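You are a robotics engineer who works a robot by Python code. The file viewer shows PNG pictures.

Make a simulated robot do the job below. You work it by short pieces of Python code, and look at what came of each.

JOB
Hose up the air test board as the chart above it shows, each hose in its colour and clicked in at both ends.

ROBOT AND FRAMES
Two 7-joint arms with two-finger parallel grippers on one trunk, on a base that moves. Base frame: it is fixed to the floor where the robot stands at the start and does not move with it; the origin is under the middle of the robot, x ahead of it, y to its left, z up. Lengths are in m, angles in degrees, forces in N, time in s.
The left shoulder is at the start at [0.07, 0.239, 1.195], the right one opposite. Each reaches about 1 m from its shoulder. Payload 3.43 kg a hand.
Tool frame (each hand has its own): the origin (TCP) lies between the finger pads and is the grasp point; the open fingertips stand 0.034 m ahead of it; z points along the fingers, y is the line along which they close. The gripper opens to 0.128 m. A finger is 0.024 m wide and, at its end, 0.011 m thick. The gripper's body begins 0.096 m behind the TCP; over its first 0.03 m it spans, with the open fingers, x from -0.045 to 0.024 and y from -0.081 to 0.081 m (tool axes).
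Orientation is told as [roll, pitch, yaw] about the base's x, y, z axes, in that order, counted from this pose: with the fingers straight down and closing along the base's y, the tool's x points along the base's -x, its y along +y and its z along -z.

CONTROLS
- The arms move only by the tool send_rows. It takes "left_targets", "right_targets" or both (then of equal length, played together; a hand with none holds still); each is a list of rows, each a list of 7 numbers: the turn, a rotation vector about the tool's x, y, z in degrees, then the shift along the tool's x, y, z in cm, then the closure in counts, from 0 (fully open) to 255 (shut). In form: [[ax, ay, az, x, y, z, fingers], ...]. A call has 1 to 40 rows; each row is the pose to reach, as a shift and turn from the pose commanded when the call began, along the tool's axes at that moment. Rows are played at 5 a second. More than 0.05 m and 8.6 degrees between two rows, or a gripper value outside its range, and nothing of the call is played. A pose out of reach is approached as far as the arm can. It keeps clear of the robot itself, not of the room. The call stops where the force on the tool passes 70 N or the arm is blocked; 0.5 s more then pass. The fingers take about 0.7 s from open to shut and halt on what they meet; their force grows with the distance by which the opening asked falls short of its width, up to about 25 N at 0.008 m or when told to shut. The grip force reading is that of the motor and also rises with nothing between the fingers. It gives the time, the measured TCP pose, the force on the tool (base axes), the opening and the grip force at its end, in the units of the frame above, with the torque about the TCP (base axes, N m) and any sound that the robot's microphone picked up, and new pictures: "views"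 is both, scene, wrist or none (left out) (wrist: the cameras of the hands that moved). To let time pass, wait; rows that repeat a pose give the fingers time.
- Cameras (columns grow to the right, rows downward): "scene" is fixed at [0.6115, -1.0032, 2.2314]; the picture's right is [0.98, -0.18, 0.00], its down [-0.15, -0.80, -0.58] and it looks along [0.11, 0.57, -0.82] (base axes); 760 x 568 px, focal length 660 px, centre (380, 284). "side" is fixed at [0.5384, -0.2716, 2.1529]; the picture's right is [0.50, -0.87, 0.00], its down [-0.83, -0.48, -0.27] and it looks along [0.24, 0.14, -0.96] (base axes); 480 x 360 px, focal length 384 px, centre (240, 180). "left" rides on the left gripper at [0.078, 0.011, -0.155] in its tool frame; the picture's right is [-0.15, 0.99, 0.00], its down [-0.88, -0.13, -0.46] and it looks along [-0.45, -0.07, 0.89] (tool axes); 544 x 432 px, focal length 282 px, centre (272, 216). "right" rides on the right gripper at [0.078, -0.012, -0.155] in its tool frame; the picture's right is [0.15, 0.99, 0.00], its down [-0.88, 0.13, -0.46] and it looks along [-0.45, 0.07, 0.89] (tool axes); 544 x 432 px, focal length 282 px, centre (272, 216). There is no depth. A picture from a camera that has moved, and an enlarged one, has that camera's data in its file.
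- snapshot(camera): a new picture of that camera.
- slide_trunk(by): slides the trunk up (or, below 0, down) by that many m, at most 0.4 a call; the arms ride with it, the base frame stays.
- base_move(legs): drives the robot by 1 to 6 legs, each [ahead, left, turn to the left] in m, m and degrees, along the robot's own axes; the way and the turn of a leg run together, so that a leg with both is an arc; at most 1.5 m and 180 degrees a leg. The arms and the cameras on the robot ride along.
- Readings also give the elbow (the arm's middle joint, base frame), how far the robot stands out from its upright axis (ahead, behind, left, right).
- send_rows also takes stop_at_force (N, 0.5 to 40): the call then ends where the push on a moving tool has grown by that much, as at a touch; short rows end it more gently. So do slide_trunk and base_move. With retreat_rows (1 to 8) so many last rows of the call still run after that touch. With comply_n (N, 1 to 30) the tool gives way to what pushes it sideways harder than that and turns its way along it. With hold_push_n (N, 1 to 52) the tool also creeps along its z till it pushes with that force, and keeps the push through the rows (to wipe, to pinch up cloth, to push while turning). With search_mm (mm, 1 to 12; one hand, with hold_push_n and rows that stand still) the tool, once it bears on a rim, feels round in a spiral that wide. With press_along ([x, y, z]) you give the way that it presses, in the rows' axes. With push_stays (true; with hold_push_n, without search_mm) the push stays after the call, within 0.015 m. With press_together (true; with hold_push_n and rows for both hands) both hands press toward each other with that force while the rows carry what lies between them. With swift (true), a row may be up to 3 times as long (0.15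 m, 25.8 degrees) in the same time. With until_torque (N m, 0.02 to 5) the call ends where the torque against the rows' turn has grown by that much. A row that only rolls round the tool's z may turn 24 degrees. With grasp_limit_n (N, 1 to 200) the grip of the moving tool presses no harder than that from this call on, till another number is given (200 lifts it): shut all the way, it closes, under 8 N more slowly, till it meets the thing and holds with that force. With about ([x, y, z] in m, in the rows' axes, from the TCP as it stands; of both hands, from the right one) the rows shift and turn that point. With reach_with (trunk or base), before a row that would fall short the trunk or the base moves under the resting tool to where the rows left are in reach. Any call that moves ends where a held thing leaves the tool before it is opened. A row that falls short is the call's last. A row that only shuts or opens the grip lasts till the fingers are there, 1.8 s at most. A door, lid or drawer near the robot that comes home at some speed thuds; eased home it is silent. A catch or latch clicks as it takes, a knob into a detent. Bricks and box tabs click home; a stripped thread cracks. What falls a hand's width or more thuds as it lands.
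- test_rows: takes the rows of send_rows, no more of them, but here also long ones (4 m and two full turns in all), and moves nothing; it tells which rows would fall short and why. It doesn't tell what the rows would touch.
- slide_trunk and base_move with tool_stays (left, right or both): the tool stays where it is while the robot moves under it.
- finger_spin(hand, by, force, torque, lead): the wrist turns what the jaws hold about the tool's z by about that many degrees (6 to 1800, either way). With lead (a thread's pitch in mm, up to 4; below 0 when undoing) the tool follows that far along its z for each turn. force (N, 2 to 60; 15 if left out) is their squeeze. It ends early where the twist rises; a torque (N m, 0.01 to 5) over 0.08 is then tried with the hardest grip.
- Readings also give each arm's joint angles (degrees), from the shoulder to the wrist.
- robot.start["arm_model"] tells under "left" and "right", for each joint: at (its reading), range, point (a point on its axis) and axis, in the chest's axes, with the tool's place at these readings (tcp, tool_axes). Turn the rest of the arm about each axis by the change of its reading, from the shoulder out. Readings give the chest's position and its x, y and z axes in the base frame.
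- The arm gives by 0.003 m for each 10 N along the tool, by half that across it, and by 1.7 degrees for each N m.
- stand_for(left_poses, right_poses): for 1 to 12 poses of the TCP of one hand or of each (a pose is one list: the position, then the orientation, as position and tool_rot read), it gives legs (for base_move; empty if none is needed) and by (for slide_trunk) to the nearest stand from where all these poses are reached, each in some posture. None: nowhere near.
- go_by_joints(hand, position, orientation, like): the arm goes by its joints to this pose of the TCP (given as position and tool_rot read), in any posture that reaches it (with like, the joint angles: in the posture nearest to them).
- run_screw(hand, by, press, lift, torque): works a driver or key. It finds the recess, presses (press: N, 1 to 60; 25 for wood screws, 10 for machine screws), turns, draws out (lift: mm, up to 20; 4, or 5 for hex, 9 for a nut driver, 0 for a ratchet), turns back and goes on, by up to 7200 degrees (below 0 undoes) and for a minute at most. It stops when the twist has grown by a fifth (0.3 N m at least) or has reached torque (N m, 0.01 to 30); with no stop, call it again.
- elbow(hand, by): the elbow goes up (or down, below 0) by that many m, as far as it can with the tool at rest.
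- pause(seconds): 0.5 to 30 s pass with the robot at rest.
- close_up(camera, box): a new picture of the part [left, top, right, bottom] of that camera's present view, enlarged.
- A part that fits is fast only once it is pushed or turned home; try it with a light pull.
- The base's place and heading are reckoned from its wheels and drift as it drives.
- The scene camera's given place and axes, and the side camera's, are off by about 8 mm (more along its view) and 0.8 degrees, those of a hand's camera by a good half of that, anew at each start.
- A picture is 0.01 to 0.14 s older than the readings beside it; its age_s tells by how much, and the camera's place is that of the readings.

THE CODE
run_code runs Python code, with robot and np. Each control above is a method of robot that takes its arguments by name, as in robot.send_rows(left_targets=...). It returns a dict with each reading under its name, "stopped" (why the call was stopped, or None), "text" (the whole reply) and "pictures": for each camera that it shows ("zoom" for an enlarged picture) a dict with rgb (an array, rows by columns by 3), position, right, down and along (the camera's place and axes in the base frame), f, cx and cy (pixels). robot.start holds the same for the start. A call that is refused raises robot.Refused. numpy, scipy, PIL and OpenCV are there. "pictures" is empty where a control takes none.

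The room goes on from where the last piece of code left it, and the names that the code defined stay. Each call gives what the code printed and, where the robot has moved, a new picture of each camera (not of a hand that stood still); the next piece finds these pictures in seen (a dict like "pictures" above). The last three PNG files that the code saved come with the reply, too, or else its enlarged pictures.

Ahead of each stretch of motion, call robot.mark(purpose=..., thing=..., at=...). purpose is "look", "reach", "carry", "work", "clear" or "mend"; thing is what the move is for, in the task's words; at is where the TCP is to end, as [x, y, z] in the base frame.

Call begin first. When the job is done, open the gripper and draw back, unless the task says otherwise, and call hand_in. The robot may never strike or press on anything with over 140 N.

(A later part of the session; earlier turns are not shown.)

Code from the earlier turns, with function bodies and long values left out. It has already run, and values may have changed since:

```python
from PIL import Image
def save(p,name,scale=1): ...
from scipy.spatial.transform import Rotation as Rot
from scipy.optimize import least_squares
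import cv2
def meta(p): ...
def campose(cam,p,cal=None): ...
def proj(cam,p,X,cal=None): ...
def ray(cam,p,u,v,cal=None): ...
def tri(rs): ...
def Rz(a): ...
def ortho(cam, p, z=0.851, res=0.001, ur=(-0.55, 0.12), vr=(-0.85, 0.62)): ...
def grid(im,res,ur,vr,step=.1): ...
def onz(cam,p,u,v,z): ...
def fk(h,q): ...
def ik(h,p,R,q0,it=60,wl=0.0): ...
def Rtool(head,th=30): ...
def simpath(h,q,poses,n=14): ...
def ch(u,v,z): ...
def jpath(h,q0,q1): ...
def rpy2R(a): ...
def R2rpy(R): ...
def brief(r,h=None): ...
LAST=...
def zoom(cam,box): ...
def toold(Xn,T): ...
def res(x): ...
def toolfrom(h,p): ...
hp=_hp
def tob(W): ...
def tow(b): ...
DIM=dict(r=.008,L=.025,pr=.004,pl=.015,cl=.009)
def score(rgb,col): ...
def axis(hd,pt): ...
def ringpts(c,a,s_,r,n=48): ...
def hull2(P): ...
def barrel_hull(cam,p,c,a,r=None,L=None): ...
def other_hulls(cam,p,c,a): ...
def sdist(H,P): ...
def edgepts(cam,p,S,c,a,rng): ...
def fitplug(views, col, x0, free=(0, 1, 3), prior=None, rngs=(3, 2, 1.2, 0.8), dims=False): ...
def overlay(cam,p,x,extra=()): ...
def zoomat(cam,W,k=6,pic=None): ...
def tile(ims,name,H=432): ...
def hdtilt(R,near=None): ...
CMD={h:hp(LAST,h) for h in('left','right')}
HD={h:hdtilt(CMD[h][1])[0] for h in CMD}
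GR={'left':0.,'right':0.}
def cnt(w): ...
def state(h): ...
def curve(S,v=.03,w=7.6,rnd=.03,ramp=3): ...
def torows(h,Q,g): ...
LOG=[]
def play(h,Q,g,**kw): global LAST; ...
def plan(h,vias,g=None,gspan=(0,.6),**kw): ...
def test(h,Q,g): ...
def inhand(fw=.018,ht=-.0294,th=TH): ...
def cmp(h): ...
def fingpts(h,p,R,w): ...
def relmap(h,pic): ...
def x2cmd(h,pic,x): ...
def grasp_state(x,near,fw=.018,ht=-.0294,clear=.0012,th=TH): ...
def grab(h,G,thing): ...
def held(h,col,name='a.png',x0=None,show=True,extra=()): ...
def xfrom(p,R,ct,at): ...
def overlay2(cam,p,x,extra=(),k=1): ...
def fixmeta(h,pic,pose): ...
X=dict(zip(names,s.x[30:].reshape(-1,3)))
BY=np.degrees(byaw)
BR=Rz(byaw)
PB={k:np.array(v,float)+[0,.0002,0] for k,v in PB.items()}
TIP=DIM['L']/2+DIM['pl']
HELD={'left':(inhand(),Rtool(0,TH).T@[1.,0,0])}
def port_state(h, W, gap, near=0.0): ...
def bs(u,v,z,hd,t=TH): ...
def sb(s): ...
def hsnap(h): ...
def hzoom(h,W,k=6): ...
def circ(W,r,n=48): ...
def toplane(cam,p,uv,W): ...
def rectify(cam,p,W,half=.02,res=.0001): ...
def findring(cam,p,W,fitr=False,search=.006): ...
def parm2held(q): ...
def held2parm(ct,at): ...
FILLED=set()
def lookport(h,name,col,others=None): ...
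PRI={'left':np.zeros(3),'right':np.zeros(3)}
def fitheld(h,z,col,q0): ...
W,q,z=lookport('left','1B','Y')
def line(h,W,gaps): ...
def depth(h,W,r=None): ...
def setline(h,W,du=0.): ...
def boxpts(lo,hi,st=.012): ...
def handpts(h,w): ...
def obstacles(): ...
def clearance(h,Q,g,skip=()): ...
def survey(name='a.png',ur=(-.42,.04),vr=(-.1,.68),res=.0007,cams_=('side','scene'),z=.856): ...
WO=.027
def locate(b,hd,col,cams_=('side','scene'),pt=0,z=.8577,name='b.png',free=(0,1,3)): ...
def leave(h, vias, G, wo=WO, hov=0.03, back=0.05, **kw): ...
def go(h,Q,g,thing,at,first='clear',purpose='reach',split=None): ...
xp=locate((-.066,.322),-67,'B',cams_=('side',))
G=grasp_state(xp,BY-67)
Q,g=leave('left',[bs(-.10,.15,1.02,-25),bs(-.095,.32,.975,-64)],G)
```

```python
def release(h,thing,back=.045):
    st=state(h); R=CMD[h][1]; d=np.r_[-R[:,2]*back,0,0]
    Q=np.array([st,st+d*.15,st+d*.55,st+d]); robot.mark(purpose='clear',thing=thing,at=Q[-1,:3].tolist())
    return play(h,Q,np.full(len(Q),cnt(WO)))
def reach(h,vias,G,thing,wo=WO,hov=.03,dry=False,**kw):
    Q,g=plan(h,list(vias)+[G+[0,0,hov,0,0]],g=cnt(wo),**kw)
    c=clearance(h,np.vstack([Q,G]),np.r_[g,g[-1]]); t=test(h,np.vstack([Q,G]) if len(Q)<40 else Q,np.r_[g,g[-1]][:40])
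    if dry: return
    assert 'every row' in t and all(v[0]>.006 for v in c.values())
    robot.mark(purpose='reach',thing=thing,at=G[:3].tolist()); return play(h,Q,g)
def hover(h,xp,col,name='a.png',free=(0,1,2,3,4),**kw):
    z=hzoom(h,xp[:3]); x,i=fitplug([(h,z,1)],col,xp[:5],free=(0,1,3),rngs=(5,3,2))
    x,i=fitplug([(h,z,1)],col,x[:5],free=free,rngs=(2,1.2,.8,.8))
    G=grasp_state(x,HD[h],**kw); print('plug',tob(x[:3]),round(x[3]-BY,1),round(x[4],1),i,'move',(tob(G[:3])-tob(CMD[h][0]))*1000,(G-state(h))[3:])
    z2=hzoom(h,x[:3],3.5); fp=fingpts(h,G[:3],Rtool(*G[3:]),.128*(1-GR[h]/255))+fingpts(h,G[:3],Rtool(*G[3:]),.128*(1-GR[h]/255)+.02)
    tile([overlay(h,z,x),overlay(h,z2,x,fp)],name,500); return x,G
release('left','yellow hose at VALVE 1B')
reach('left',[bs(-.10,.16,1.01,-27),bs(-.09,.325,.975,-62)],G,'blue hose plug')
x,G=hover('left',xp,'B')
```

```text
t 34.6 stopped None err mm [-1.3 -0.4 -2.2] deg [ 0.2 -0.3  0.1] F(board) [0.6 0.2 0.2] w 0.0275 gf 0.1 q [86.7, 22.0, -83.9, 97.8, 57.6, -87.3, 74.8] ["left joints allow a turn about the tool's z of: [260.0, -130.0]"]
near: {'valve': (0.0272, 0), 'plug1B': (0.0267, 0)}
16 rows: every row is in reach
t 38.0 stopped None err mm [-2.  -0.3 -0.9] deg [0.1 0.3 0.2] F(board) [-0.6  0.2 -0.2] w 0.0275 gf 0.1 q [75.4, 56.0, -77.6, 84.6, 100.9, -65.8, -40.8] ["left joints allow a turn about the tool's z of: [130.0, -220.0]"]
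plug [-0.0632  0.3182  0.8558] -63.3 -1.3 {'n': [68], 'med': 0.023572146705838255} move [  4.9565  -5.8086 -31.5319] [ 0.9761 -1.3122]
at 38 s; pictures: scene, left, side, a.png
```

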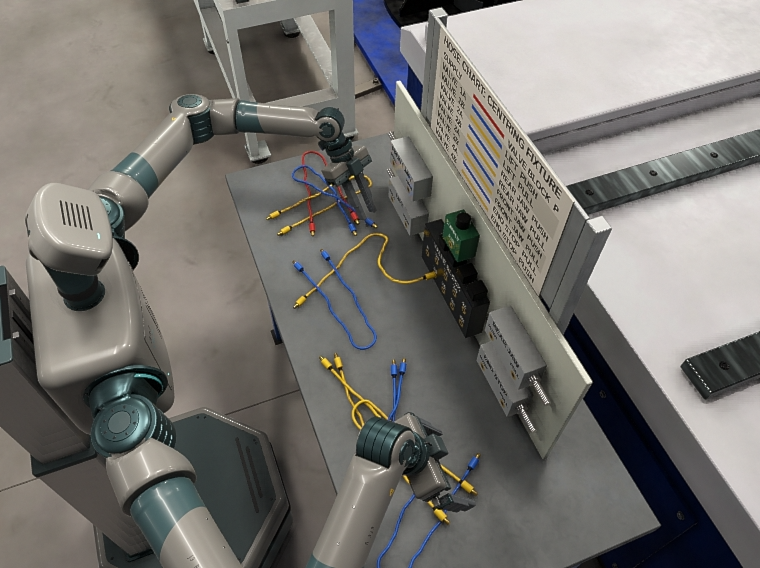

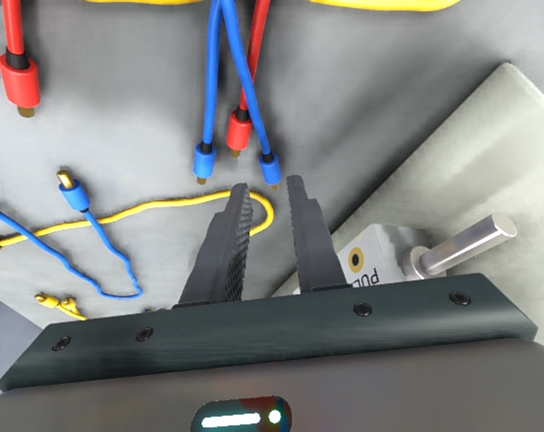

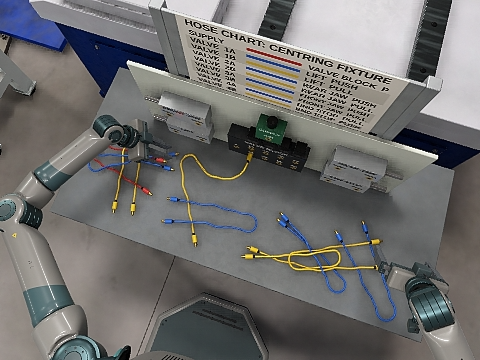

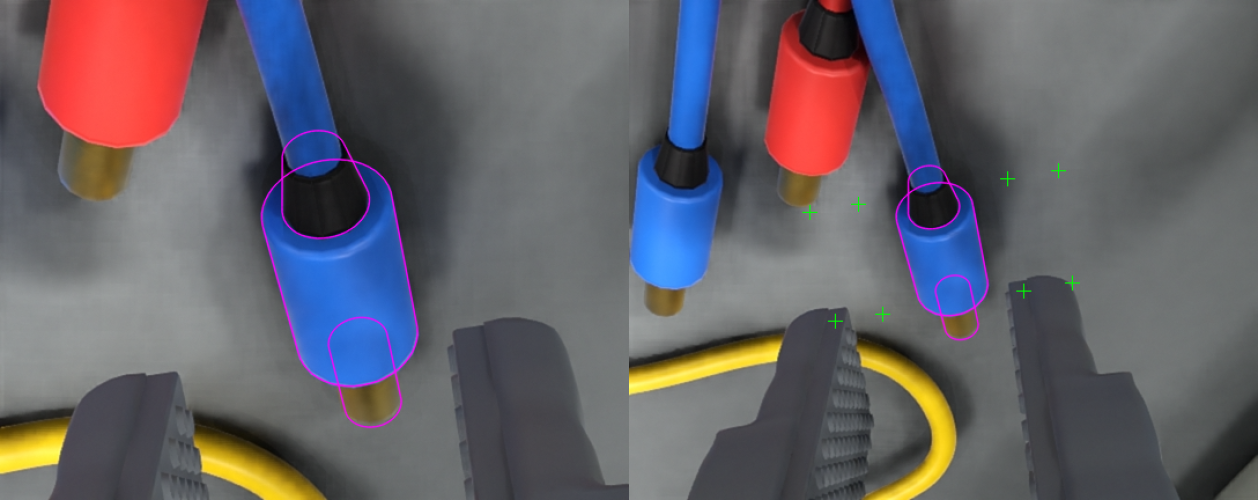

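```python
p,R=CMD['left']
zf=hzoom('left',p+R@np.array([0,0,.034]))
im=np.ascontiguousarray(zf['rgb'].astype(np.uint8)); im=cv2.resize(im,None,fx=2,fy=2,interpolation=cv2.INTER_CUBIC); im=np.clip(im*1.5,0,255).astype(np.uint8)
for W_ in [p+R@np.array([sx*.0116,sy*(LAST['left_width']/2+.0005),.0342]) for sx in(1,-1) for sy in(1,-1)]:
    u=proj('left',zf,W_)*2-.5; print(u); cv2.circle(im,(int(u[0]),int(u[1])),2,(0,255,0),-1)
Image.fromarray(im).save('a.png')
zs=zoomat('scene',p+R@np.array([0,0,.03])); zi=zoomat('side',p+R@np.array([0,0,.03]))
pm,Rm=hp(LAST,'left'); ims=[]
for c,zz in(('scene',zs),('side',zi)):
    im=cv2.resize(zz['rgb'].astype(np.uint8),None,fx=3,fy=3,interpolation=cv2.INTER_CUBIC)
    for W_ in [pm+Rm@np.array([sx*.0116,sy*(LAST['left_width']/2+.0005),.0342]) for sx in(1,-1) for sy in(1,-1)]:
        u=proj(c,zz,W_)*3-.5; cv2.circle(im,(int(u[0]),int(u[1])),2,(0,255,0),-1)
    u=(proj(c,zz,pm+Rm@np.array([0,0,.034]))*3).astype(int); ims.append(im[u[1]-300:u[1]+400,u[0]-350:u[0]+350])
tile(ims,'b.png',700)
vs=[(c,zoomat(c,x[:3]),1) for c in('scene','side')]
print(fitplug(vs,'B',x[:5],free=(0,1,2,3,4))[0], tob(X['B1b']))
zh=fixmeta('left',hzoom('left',x[:3]),hp(LAST,'left'))
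for zc in (.8560,.8570,.8580,.859): xx=fitplug([('left',zh,1)],'B',[*(x[:3]+(x[:3]-campose('left',zh)[0])*(zc-x[2])/(x[2]-campose('left',zh)[0][2])+pm-p)[:2],zc,x[3],x[4]],free=(0,1,3,4),rngs=(3,2,1.2))[0]; print(zc,tob(xx[:3]),xx[3:5])
```

```text
[746.3255 213.1124]
[276.4939 283.165 ]
[795.2786 561.3573]
[348.2028 624.5812]
[  0.818    0.1782   0.8565 -49.4762  -6.4338   0.0075   0.0248] [-0.0678  0.3221  0.8578]
0.856 [-0.0659  0.3193  0.856 ] [-52.2438  -2.8918]
0.857 [-0.0663  0.3203  0.857 ] [-52.3514  -3.9623]
0.858 [-0.0666  0.3213  0.858 ] [-52.4389  -5.0692]
0.859 [-0.067   0.3223  0.859 ] [-52.531   -6.0909]
at 38 s; pictures: a.png, b.png
```

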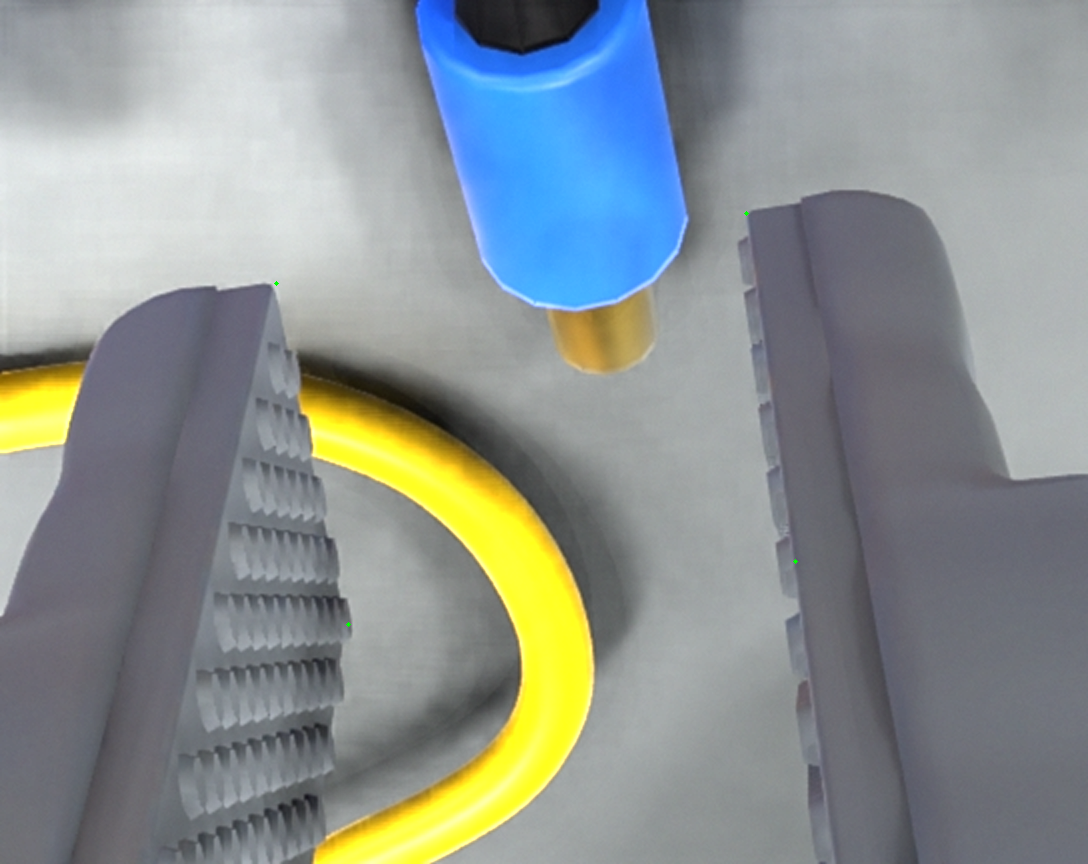

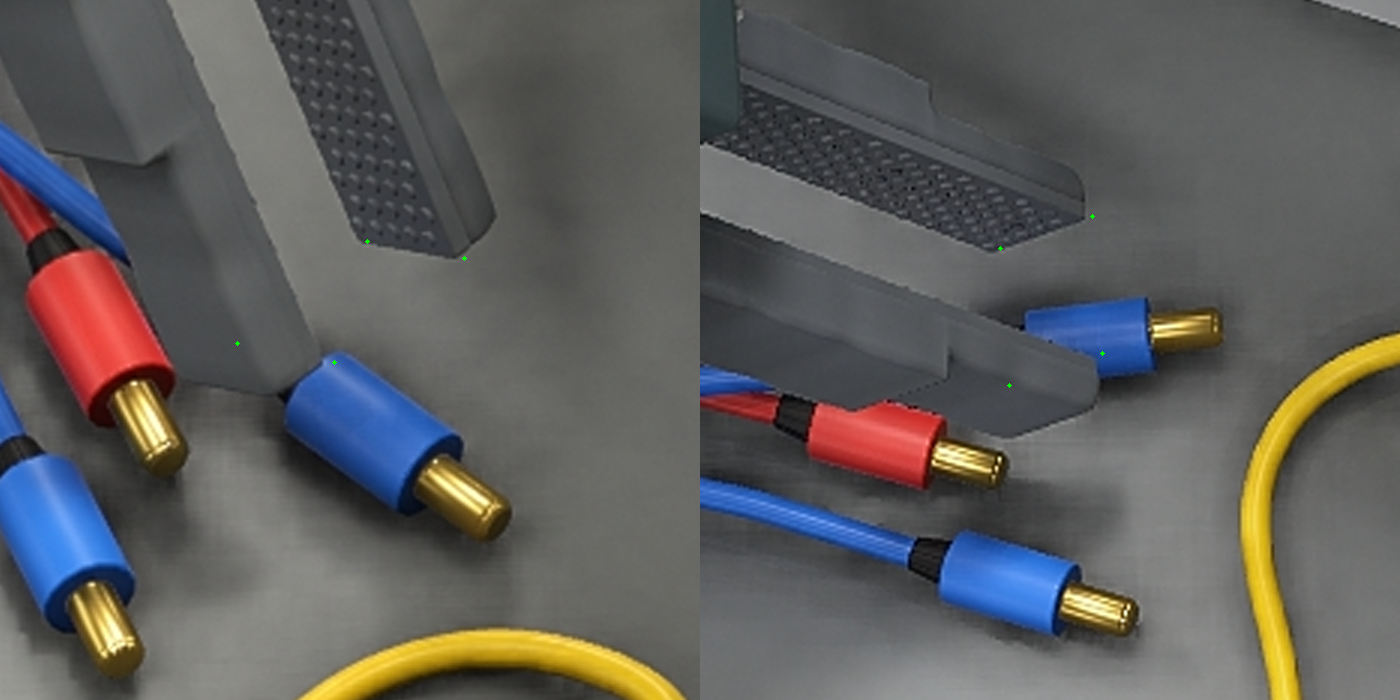

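```python
pose=hp(LAST,'left')
for n,hd,col in[('B1b',-64,'B'),('B1a',-89,'B'),('Rb',-90,'R'),('Ra',-103,'R'),('B2b',98,'B'),('Y1a',-173,'Y'),('Y2a',-150,'Y'),('B2a',107,'B')]:
    for c in('left','side','scene'):
        if c=='left' and n in('Y1a','Y2a','B2a'): continue
        zz=zoomat(c,X[n]) if c!='left' else fixmeta('left',hzoom('left',X[n]),pose)
        x1,i=fitplug([(c,zz,1)],col,[*X[n][:2],.858,hd+BY,-3],free=(0,1,3),rngs=(4,2))
        x1,i=fitplug([(c,zz,1)],col,x1[:5],free=(0,1,3,4),rngs=(1.5,1.2,1.2),dims=True)
        print(n,c,tob(x1[:3])[:2],(x1[3]-BY).round(1),x1[4].round(1),(x1[5:]*1000).round(2),i)
Image.fromarray(zoomat('scene',tow(PB['1B']))['rgb'].astype(np.uint8)).save('a.png')
```

```text
B1b left [-0.0667  0.3213] -63.3 -3.1 [ 7.35 24.84] {'n': [67], 'med': 0.015287093625199664}
B1b side [-0.0679  0.3224] -61.5 -6.8 [ 7.24 23.91] {'n': [51], 'med': 0.029439273109388986}
B1b scene [-0.0679  0.3213] -69.0 6.9 [ 7.34 25.8 ] {'n': [61], 'med': 0.01486452951067797}
B1a left [-0.1183  0.318 ] -88.6 -2.2 [ 7.35 25.16] {'n': [68], 'med': 0.016989582126224534}
B1a side [-0.1198  0.3184] -91.6 12.9 [ 7.27 25.04] {'n': [64], 'med': 0.02644214826085437}
B1a scene [-0.12    0.3174] -91.4 10.7 [ 7.33 27.29] {'n': [64], 'med': 0.03982525788123672}
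Rb left [-0.099   0.3525] -85.8 -5.6 [ 7.41 24.82] {'n': [63], 'med': 0.016220511672228734}
Rb side [-0.1003  0.3552] -83.0 -15.6 [ 7.37 23.63] {'n': [53], 'med': 0.038349384025994034}
Rb scene [-0.1004  0.3538] -89.6 6.6 [ 7.4  27.29] {'n': [60], 'med': 0.02428049425959953}
Ra left [-0.2203  0.3552] -104.8 -8.2 [ 7.49 25.51] {'n': [55], 'med': 0.02476071891091443}
Ra side [-0.2217  0.3577] -103.7 -1.6 [ 7.29 24.17] {'n': [68], 'med': 0.018286557243931877}
Ra scene [-0.2218  0.3573] -103.5 2.8 [ 7.35 26.12] {'n': [66], 'med': 0.02401898214902195}
B2b left [-0.216  0.253] 99.3 -3.9 [ 7.38 24.83] {'n': [67], 'med': 0.017870471835206663}
B2b side [-0.2177  0.2544] 100.5 -2.3 [ 7.24 24.12] {'n': [67], 'med': 0.026768728899215864}
B2b scene [-0.2178  0.2542] 97.0 -13.0 [ 7.34 27.05] {'n': [67], 'med': 0.02054551455567201}
Y1a side [-0.3039  0.4398] -170.0 -8.6 [ 7.19 24.14] {'n': [66], 'med': 0.02123452820051993}
Y1a scene [-0.304   0.4397] -171.6 -7.5 [ 7.15 24.23] {'n': [46], 'med': 0.021037330842566246}
Y2a side [-0.322   0.1395] -150.4 -7.9 [ 7.16 24.  ] {'n': [68], 'med': 0.02690281206547804}
Y2a scene [-0.3224  0.139 ] -152.0 -4.5 [ 7.07 24.63] {'n': [68], 'med': 0.029642980277292823}
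B2a side [-0.2951  0.244 ] 108.5 -1.5 [ 7.24 24.14] {'n': [67], 'med': 0.017083250682429125}
B2a scene [-0.2951  0.2439] 104.9 -12.2 [ 7.32 26.74] {'n': [66], 'med': 0.03215470233186825}
at 38 s; pictures: a.png
```

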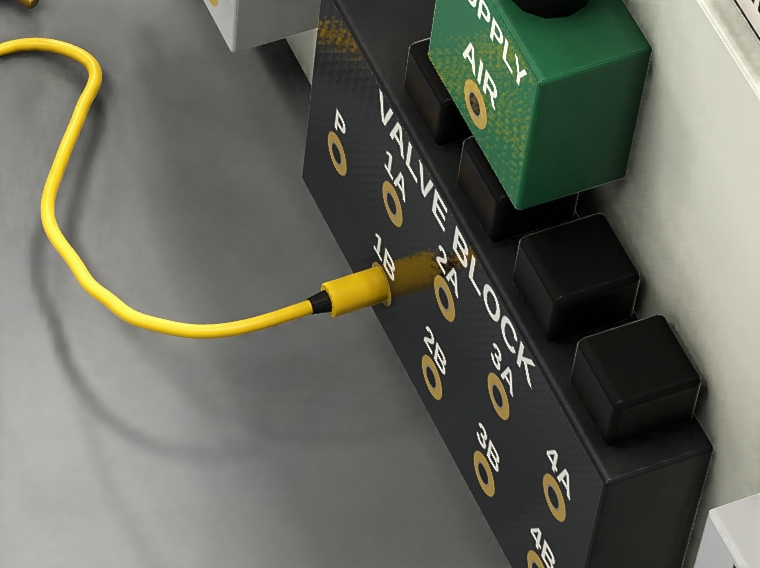

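```python
DIM.update(r=.00737)
def hover(h,xp,col,name='a.png',lift=0.,**kw):
    z=hzoom(h,xp[:3]); dz=(CMD[h][0]-hp(LAST,h)[0])[2]; o=campose(h,z)[0]
    x=np.array([*xp[:2],.8577+dz+lift,xp[3],-2.])
    x,i=fitplug([(h,z,1)],col,x,free=(0,1,3),rngs=(5,3,2))
    for k in range(3):
        zc=.8577+dz+lift+(DIM['L']/2*abs(np.sin(np.radians(x[4]))) if not lift else 0); x[:3]=o+(x[:3]-o)*(zc-o[2])/(x[2]-o[2])
        x,i=fitplug([(h,z,1)],col,x[:5],free=(0,1,3,4,5),rngs=(1.5,1.0))
    G=grasp_state(x,HD[h],**kw); print('plug',tob(x[:3]),round(x[3]-BY,1),round(x[4],1),'r',round(x[5]*1000,2),i,'move',((tob(G[:3])-tob(CMD[h][0]))*1000).round(1),(G-state(h))[3:].round(1))
    z2=hzoom(h,x[:3],3.5); w=.128*(1-GR[h]/255); fp=fingpts(h,G[:3],Rtool(*G[3:]),w-.002)+fingpts(h,G[:3],Rtool(*G[3:]),w+.02)
    tile([overlay(h,z,x),overlay(h,z2,x,fp)],name,500); return x,G
def pick(h,x,G,col,thing):
    r=grab(h,G,thing); Rg=Rtool(*G[3:]); q0=held2parm((x[:3]-G[:3])@Rg,axis(x[3],x[4])@Rg)
    z=hzoom(h,x[:3]+axis(x[3],x[4])*.005); q,i=fitheld(h,z,col,q0); print('planned',(q0[:3]*1000).round(2),q0[3:].round(1),'held',(q[:3]*1000).round(2),q[3:].round(1),i)
    q[3]=0; HELD[h]=parm2held(q); xx=xfrom(*CMD[h],*HELD[h]); ims=[overlay2(h,z,xx)]
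    for c in('scene','side'):
        zz=zoomat(c,xx[:3]); u=(proj(c,zz,xx[:3])*3).astype(int); ims.append(np.pad(cv2.resize(zz['rgb'].astype(np.uint8),None,fx=3,fy=3,interpolation=cv2.INTER_CUBIC),((216,216),(216,216),(0,0)))[u[1]:u[1]+432,u[0]:u[0]+432])
    tile(ims,'b.png'); return q
x,G=hover('left',x,'B')
q=pick('left',x,G,'B','blue hose plug')
```

```text
plug [-0.0646  0.3217  0.8592] -63.5 -2.9 r 7.33 {'n': [67], 'med': 0.019154494487484946} move [  4.   -3.1 -27.6] [ 0.8 -2.9]
t 39.8 stopped None err mm [-2.3 -0.2 -1.4] deg [-0.1  0.1  0.1] F(board) [-0.3 -0.5 -0.2] w 0.0134 gf 24.9 q [74.2, 54.1, -78.8, 83.2, 97.9, -65.3, -39.1] ["left joints allow a turn about the tool's z of: [130.0, -210.0]"]
planned [ 18.    0.  -29.4] [-0. -0.] held [ 17.63  -0.05 -29.87] [0.  1.1] {'n': 49, 'med': 0.34}
at 40 s; pictures: scene, left, side, a.png, b.png
```

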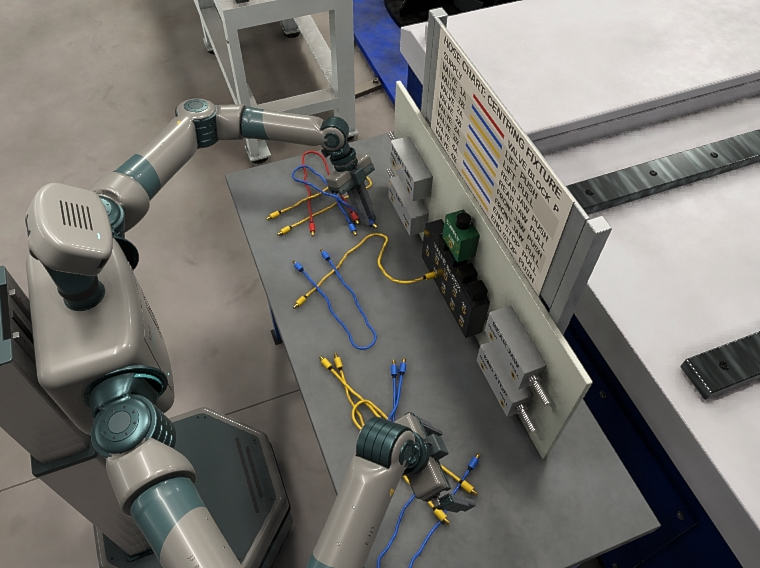

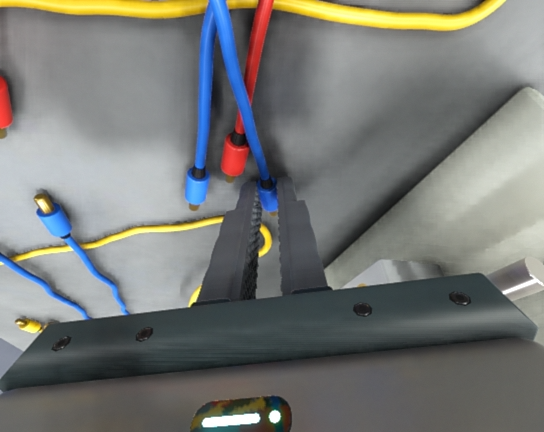

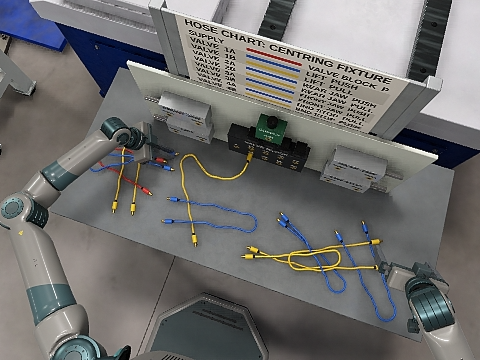

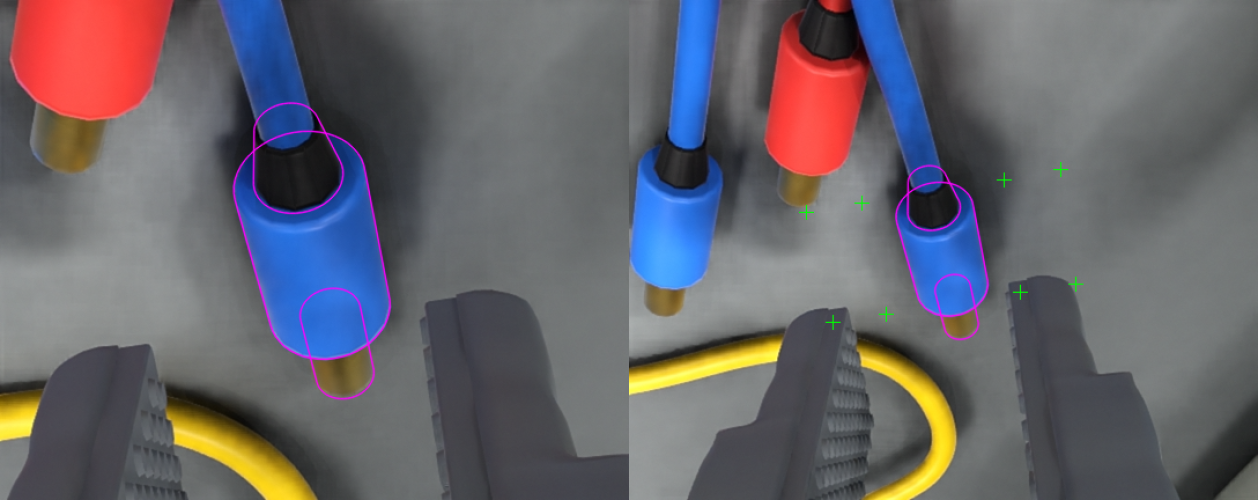

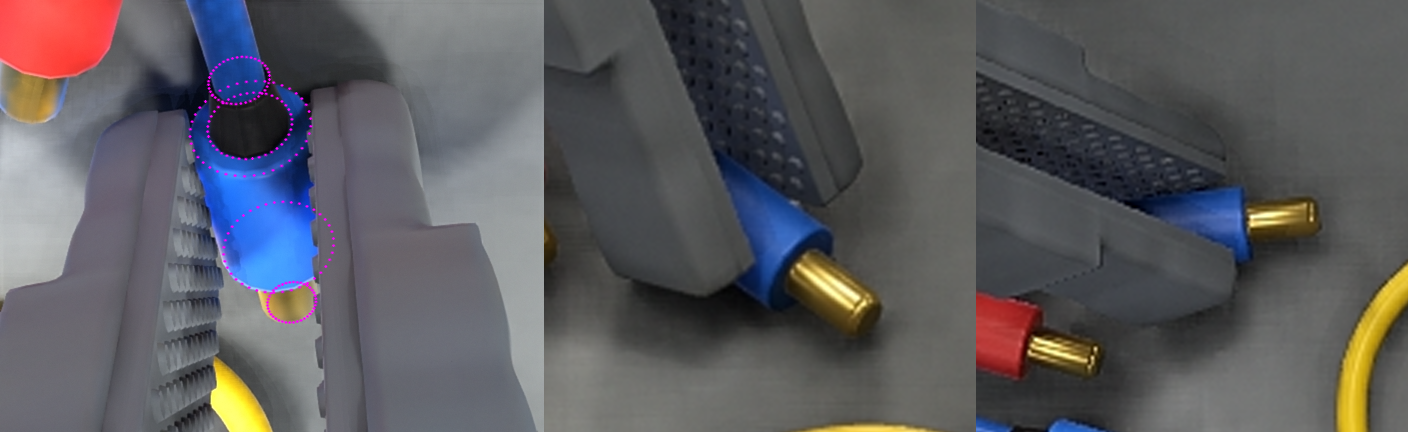

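```python
OFF={'left':np.array([1.5,-1.5,-1.2]),'right':np.zeros(3)}   # board offset in the readings' frame, mm
def anchor(h):
    p,R=hp(LAST,h); Rc=CMD[h][1]; CMD[h]=(p,Rot.from_rotvec(.5*Rot.from_matrix(R@Rc.T).as_rotvec()).as_matrix()@Rc)
def carry(h,name,vias,col,thing,gap=.015,dry=False,lift=.035,**kw):
    S=port_state(h,tow(PB[name]+OFF[h]*1e-3),gap); st=state(h)
    if not dry: anchor(h); st=state(h)
    Q,g=plan(h,([st+[0,0,lift,0,0]] if lift else [])+list(vias)+[S-np.r_[BR[:,0]*.03,0,0],S],**kw)
    c=clearance(h,Q,g); t=test(h,Q,g)
    if dry: return
    assert 'every row' in t and all(v[0]>.006 for v in c.values())
    robot.mark(purpose='carry',thing=thing,at=S[:3].tolist()); r=play(h,Q,g)
    PRI[h]=OFF[h]+(CMD[h][0]-hp(r,h)[0])@BR*1000
    return lookport(h,name,col)
W,q,z=carry('left','LPUSH',[bs(-.095,.275,.95,-35)],'B','blue hose to LIFT PUSH')
```

```text
near: {'cyl10.9': (0.029, 12)}
13 rows: every row is in reach
t 42.9 stopped None err mm [0.8 0.5 0.6] deg [ 0.2 -0.  -0.1] F(board) [-1.  -0.6 -0.2] w 0.0134 gf 25.0 q [81.5, 42.4, -82.0, 104.3, 58.9, -79.8, 62.5] ["left joints allow a turn about the tool's z of: [250.0, -150.0]"]
held [ 17.56  -0.07 -29.96] [-0.2  1.1] {'n': 49, 'med': 0.31}
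ports [('P', 131, [0.2, 1.0]), ('LPUSH', 71, [-0.9, 0.8]), ('LPULL', 126, [-1.5, 0.5])]
board offset mm [ 1.44 -1.04 -0.12] rot deg [-0.1   0.    0.14] res 0.2
at 43 s; pictures: scene, left, side, a.png
```

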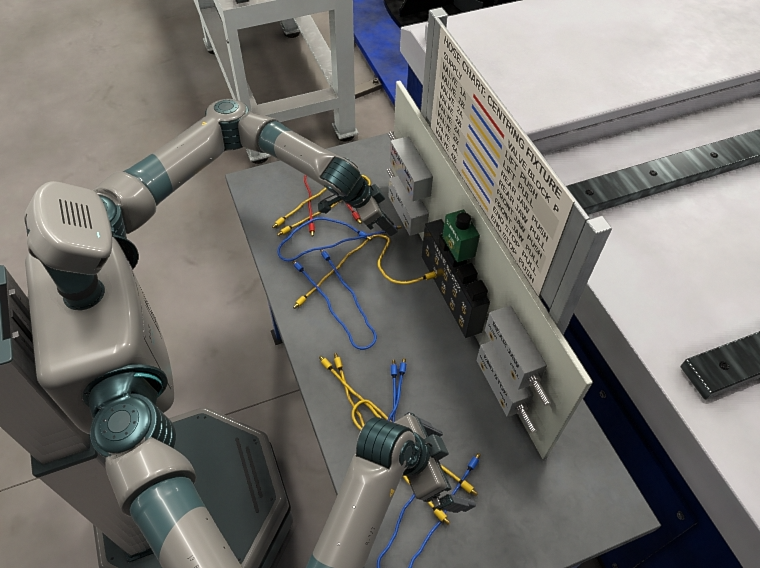

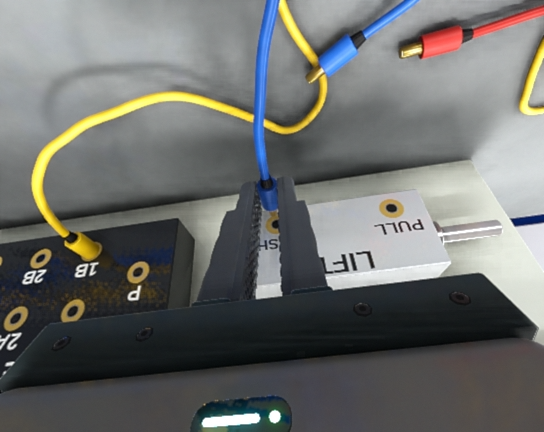

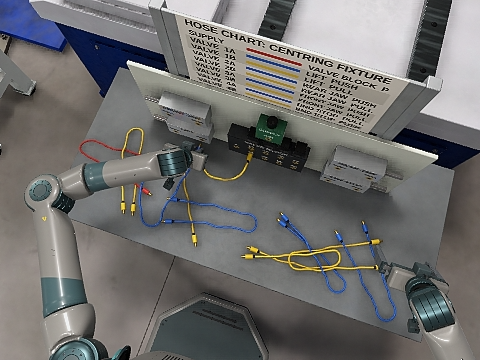

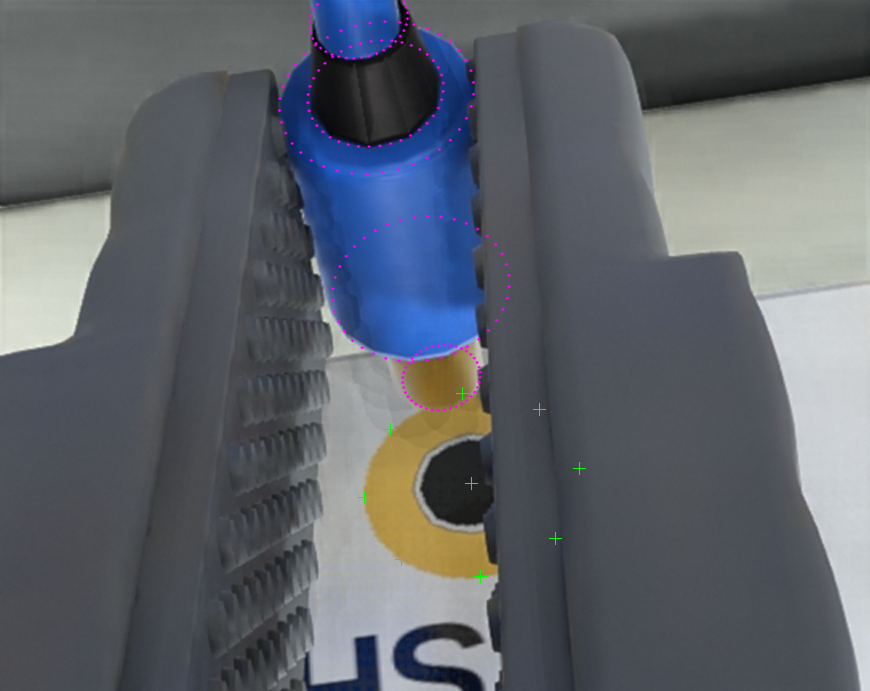

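```python
def insert(h,name,W,q,thing,end=.0175):
    q=q.copy(); q[3]=0; HELD[h]=parm2held(q); du=((hp(LAST,h)[0]-CMD[h][0])@BR)[0]
    Q=line(h,W,[.011,.007,.003,0,-.003,-.006,-.009,-.0115,-.0135,-.015,-.0163,-end,-end])
    robot.mark(purpose='work',thing=thing,at=Q[-4,:3].tolist())
    r=play(h,Q,np.full(len(Q),255),stop_at_force=22); d=depth(h,W); print('tip rel. port',d)
    if r['stopped']: setline(h,W,du)
    if 'heard' in r['text'] and d[0]>11: return pull(h,name,W,thing)
    return False
def pull(h,name,W,thing):
    d0=depth(h,W)[0]; F=(np.array(LAST[h+'_contact_force'])@BR)[0]
    dc=((CMD[h][0]+CMD[h][1]@(HELD[h][0]+HELD[h][1]*TIP)-W)@BR)[0]; dt=dc-(4.5-F)/2.65*1e-3
    Q=line(h,W,[-(dc+dt)/2,-dt-.0005,-dt,-dt])
    robot.mark(purpose='work',thing='light pull: '+thing,at=Q[-1,:3].tolist())
    r=play(h,Q,np.full(len(Q),255)); d1=depth(h,W)[0]; F=(np.array(r[h+'_contact_force'])@BR)[0]
    ok=F>2.5 and d0-d1<1; print('pull %.1f N, moved %.2f mm ->'%(F,d0-d1),'HOLDS' if ok else 'CHECK')
    if ok: FILLED.add(name)
    return ok
ok=insert('left','LPUSH',W,q,'blue hose into LIFT PUSH')
survey(ur=(-.42,.04),vr=(-.1,.68))
```

```text
t 45.6 stopped None err mm [-3.8 -0.   1.6] deg [-0.   0.7 -0.1] F(board) [-14.5   2.3   2.9] w 0.0134 gf 25.0 q [82.7, 39.9, -82.6, 97.4, 60.8, -78.2, 58.6] ["left joints allow a turn about the tool's z of: [240.0, -190.0]", 'heard: snap']
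tip rel. port [13.3  -0.06  1.11]
t 46.5 stopped None err mm [ 2.8 -0.   1.1] deg [ 0.2 -0.2 -0.1] F(board) [0.4 0.6 1.9] w 0.0134 gf 25.2 q [82.5, 40.4, -82.5, 98.7, 59.8, -78.0, 59.4] ["left joints allow a turn about the tool's z of: [240.0, -190.0]"]
pull 0.4 N, moved 0.03 mm -> CHECK
at 47 s; pictures: scene, left, side, a.png
```

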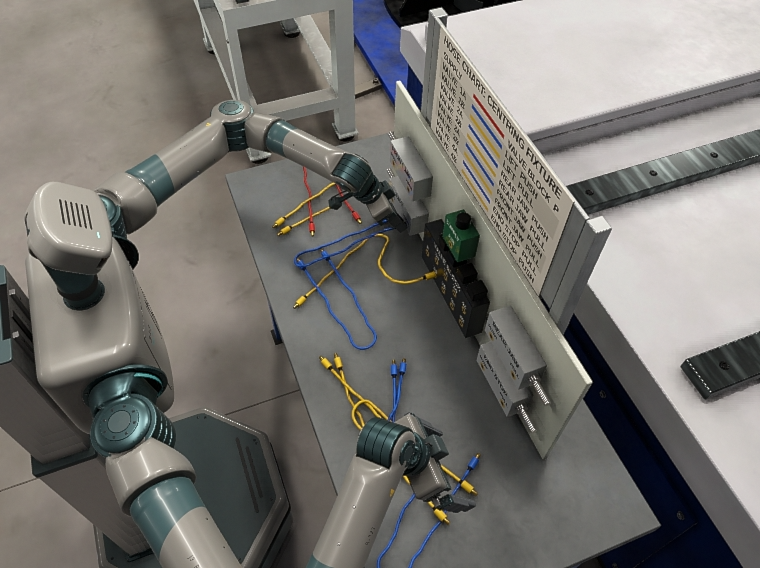

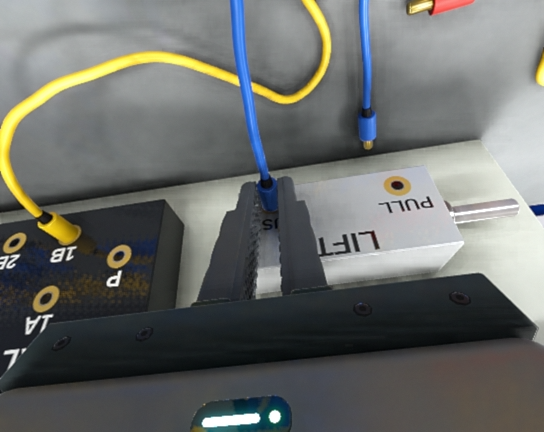

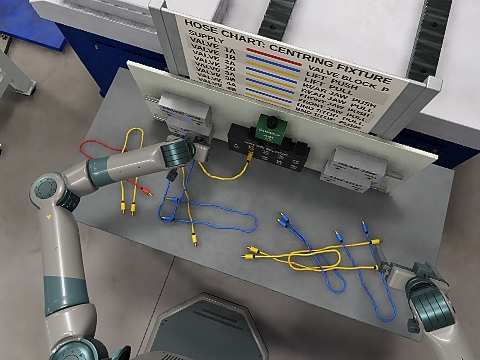

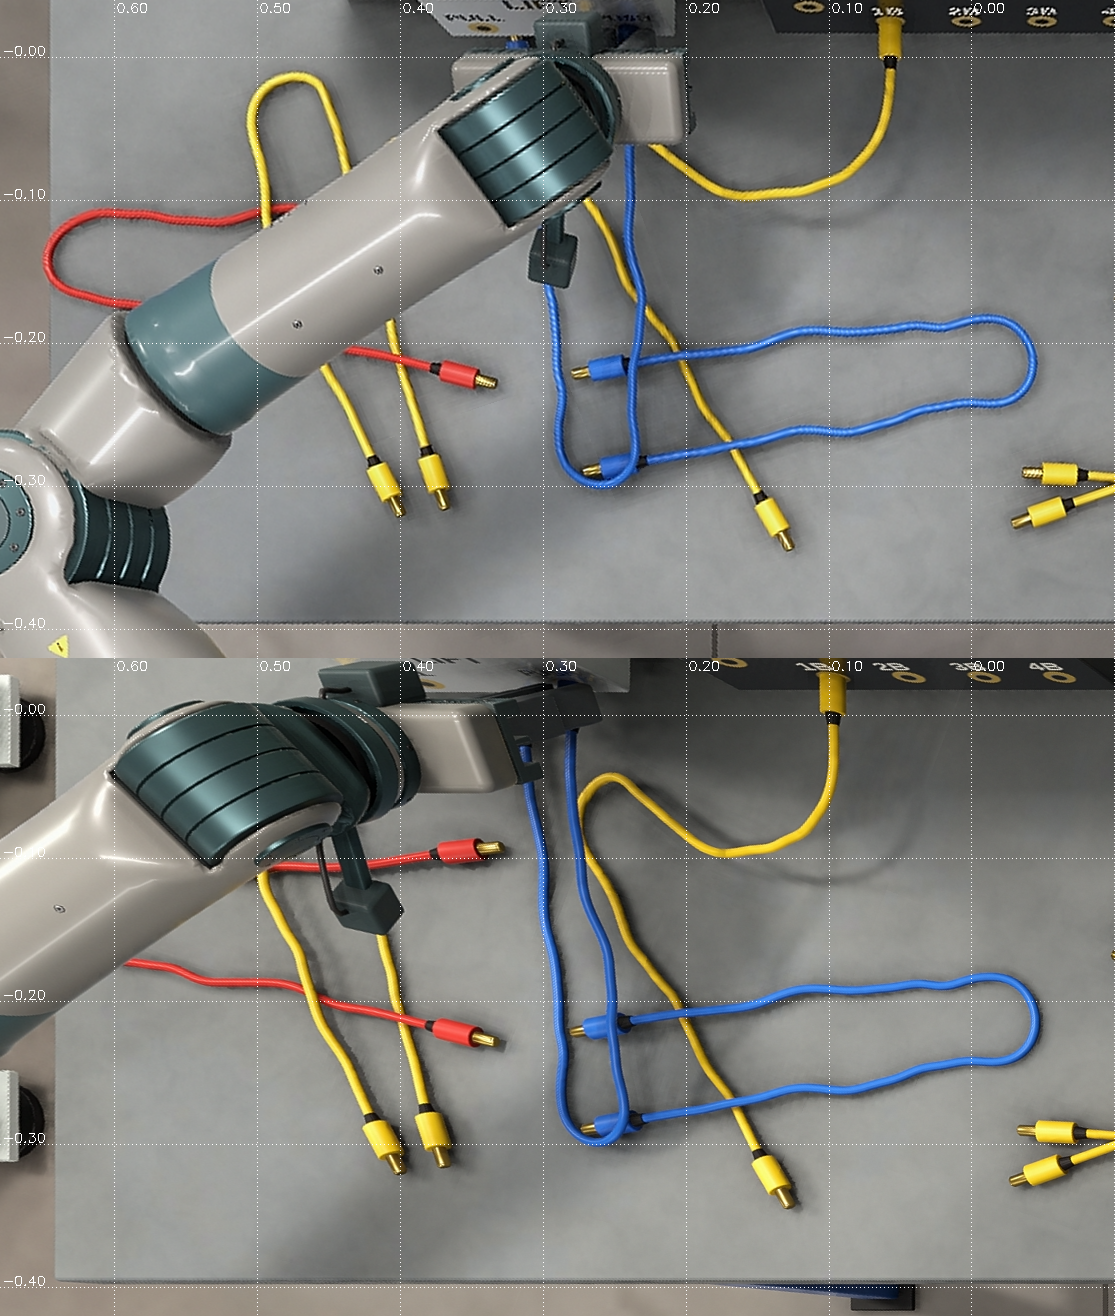

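```python
def pull(h,name,W,thing,k=2.1,Ft=4.5):
    d0=depth(h,W)[0]; F=(np.array(LAST[h+'_contact_force'])@BR)[0]
    dc=((CMD[h][0]+CMD[h][1]@(HELD[h][0]+HELD[h][1]*TIP)-W)@BR)[0]; dt=dc-(Ft-F)/k*1e-3
    Q=line(h,W,[-(dc+dt)/2,-dt-.0003,-dt,-dt] if dc-dt>.004 else [-dt,-dt,-dt])
    robot.mark(purpose='work',thing='light pull: '+thing,at=Q[-1,:3].tolist())
    r=play(h,Q,np.full(len(Q),255)); d1=depth(h,W)[0]; F=(np.array(r[h+'_contact_force'])@BR)[0]
    ok=F>2.0 and d0-d1<1; print('pull %.1f N, moved %.2f mm ->'%(F,d0-d1),'HOLDS' if ok else 'CHECK')
    if ok: FILLED.add(name)
    return ok
pull('left','LPUSH',W,'blue hose at LIFT PUSH')
def fromhand(h,uv,hd,col,name='b.png',pose=None):
    pose=pose or hp(LAST,h); full=fixmeta(h,hsnap(h),pose); W0=onz(h,full,*uv,.858); z=fixmeta(h,zoomat(h,W0,pic=full),pose)
    x,i=fitplug([(h,z,1)],col,[*W0,hd+BY,-2],free=(0,1,3),rngs=(6,4,2,1.2)); x,i=fitplug([(h,z,1)],col,x[:5],free=(0,1,3,4,5),rngs=(1.5,1))
    print('plug',tob(x[:3]),round(x[3]-BY,1),round(x[4],1),'r',round(x[5]*1000,2),i); Image.fromarray(overlay(h,z,x)).save(name); return x
xp=fromhand('left',(367,128),0,'B')
```

```text
t 47.2 stopped None err mm [3.  0.1 1.1] deg [ 0.1 -0.4 -0. ] F(board) [ 5.4  0.9 -0.4] w 0.0134 gf 24.6 q [82.4, 40.6, -82.5, 99.1, 59.4, -78.0, 59.8] ["left joints allow a turn about the tool's z of: [240.0, -190.0]"]
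pull 5.4 N, moved 1.70 mm -> CHECK
plug [-0.002   0.3138  0.858 ] 9.6 2.3 r 7.41 {'n': [67], 'med': 0.015118790558522478}
at 47 s; pictures: scene, side, b.png
```

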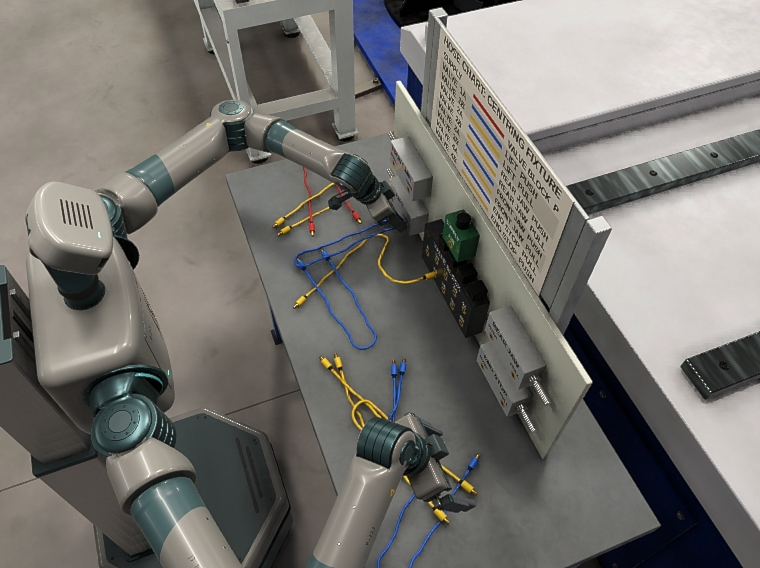

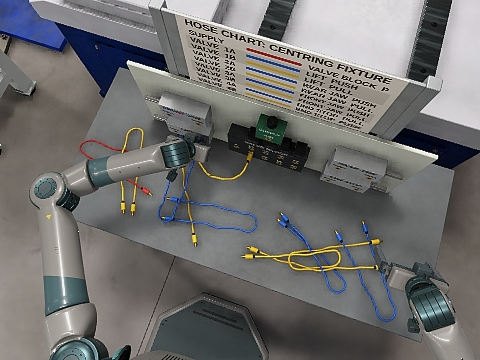

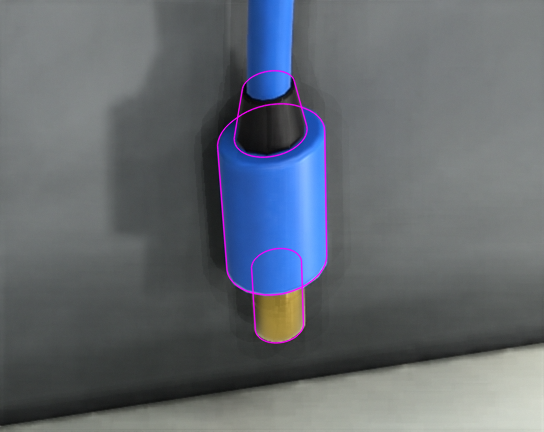

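```python
z=hzoom('left',W-BR[:,0]*.005); q2,i=fitheld('left',z,'B',held2parm(*HELD['left'])); print(q2[:3]*1000,q2[3:],i)
def crop(c,W,k=3,half=216):
    zz=zoomat(c,W); u=(proj(c,zz,W)*k).astype(int); return np.pad(cv2.resize(zz['rgb'].astype(np.uint8),None,fx=k,fy=k,interpolation=cv2.INTER_CUBIC),((half,half),(half,half),(0,0)))[u[1]:u[1]+2*half,u[0]:u[0]+2*half]
def bright(im,g=.6): return (255*(im/255.)**g).astype(np.uint8)
tile([cv2.resize(z['rgb'].astype(np.uint8),None,fx=1.5,fy=1.5),bright(crop('scene',W,5,324)),bright(crop('side',W,5,324))],'a.png',648)
for l in LOG[-3:]: print([k for k in l[2].split('\n') if k.startswith(('left_pos','left_tool','left_cont','left_mom','heard','mean','left_mean')) or 'mean' in k])
```

```text
[ 17.5861  -0.1485 -29.9274] [-0.3295  1.7675] {'n': 49, 'med': 0.36}
['left_position: [0.8724, 0.085, 0.9624]', 'left_tool_rot: [0.1, -28.2, 10.9]', 'left_contact_force: [-14.7, -0.5, 2.9]', 'left_moment: [-0.04, 0.34, 0.07]', 'heard: snap']
['left_position: [0.8719, 0.0849, 0.9619]', 'left_tool_rot: [0.2, -29.1, 10.8]', 'left_contact_force: [0.3, 0.7, 1.9]', 'left_moment: [0.03, -0.03, 0.06]']
['left_position: [0.8701, 0.0847, 0.9619]', 'left_tool_rot: [0.0, -29.3, 11.0]', 'left_contact_force: [5.1, 1.9, -0.4]', 'left_mean force: [4.38, 1.52, 0.43]', 'left_moment: [0.07, -0.15, 0.0]', 'right_mean force: [-0.33, -0.07, -0.14]']
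at 47 s; pictures: none, as the robot has not moved
```

View /workdir/runs/start0/a.png

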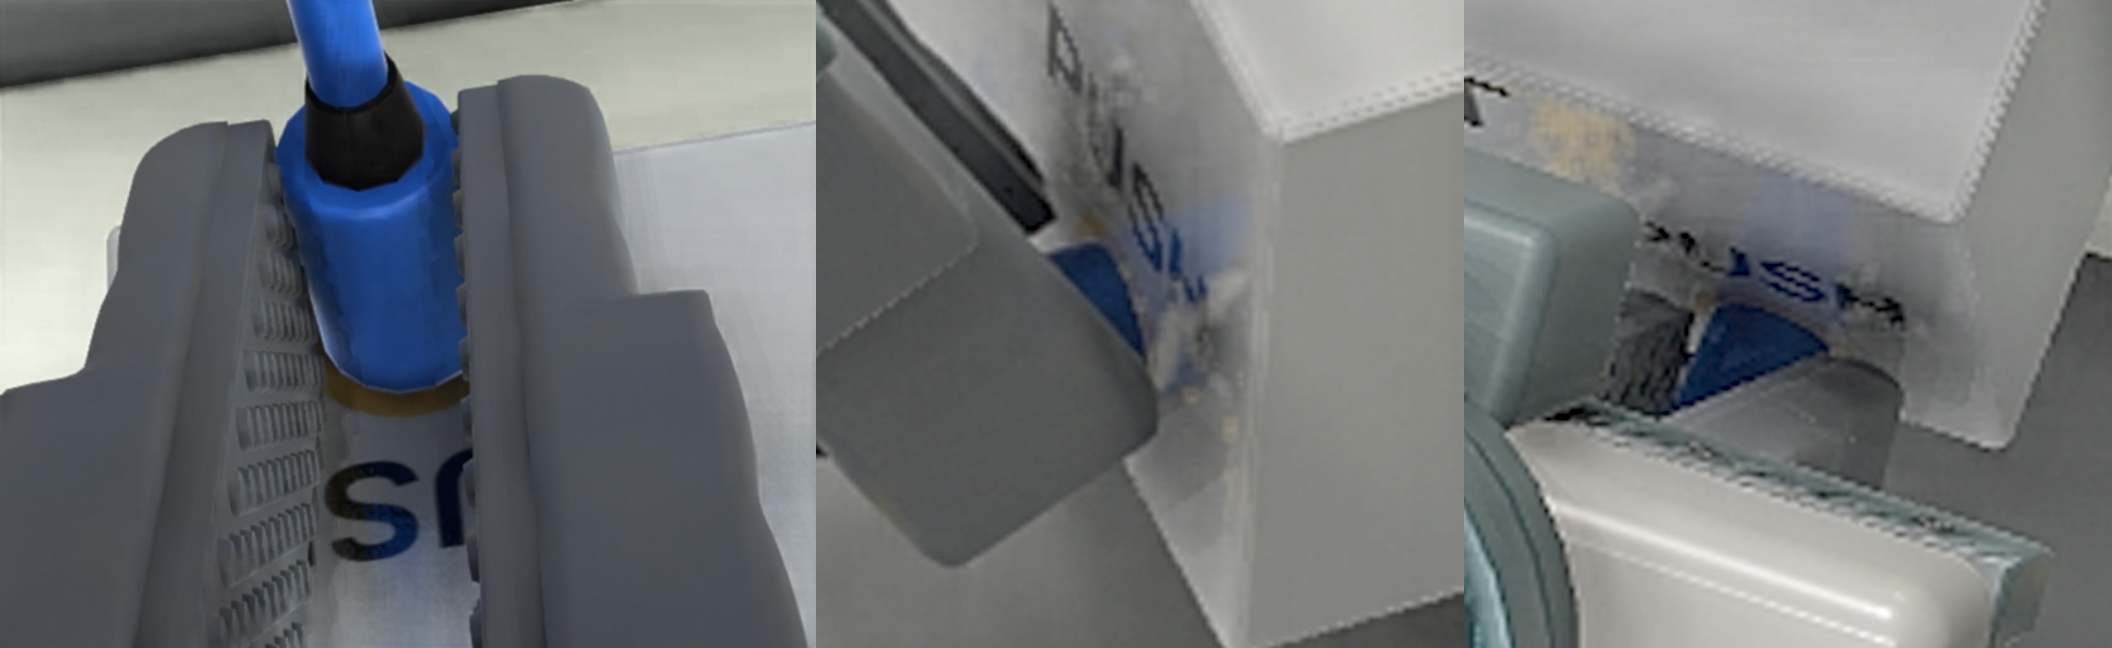

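```python
def seatgap(h,name,col):
    p,R=CMD[h]; z=hzoom(h,p+R@HELD[h][0]+BR[:,0]*.005); q,i=fitheld(h,z,col,held2parm(*HELD[h])); ct,at=parm2held(q); fr=p+R@(ct+at*DIM['L']/2)
    full=hsnap(h); o,_=campose(h,full); obs=[]
    for n in PB:
        Wn=tow(PB[n]); u=proj(h,full,Wn)
        if n in FILLED or n==name or not(12<u[0]<532 and 12<u[1]<300) or abs(PB[n][1]-PB[name][1])>.2: continue
        d,im=findring(h,hzoom(h,Wn),Wn,search=.008)
        if d and d['inl']>=70: obs.append((n,d))
    def f(d):
        r=[]
        for n,m in obs:
            v=tow(PB[n])+BR@d*1e-3-o; r+=list(((o+v*((m['W']-o)@BR[:,0])/(v@BR[:,0])-m['W'])@BR)[1:]*1e4)
        return np.r_[r,d*.01]
    d=least_squares(f,np.zeros(3)).x; print([n for n,m in obs],'barrel front rel. port mm',((fr-tow(PB[name]))@BR*1000-d).round(2),'board',d.round(2))
seatgap('left','LPUSH','B')
m=robot.snapshot(camera='left')['pictures']['left']; print(tob(toolfrom('left',m)[0]),tob(hp(LAST,'left')[0]),tob(CMD['left'][0]))
```

```text
['P', 'LPULL'] barrel front rel. port mm [-1.01 -0.09  1.2 ] board [-2.14 -1.08 -1.14]
[-0.033   0.2219  0.9622] [-0.0346  0.2213  0.9619] [-0.0376  0.2212  0.9608]
at 47 s; pictures: 302_zoom.png, 305_zoom.png, 307_zoom.png
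```

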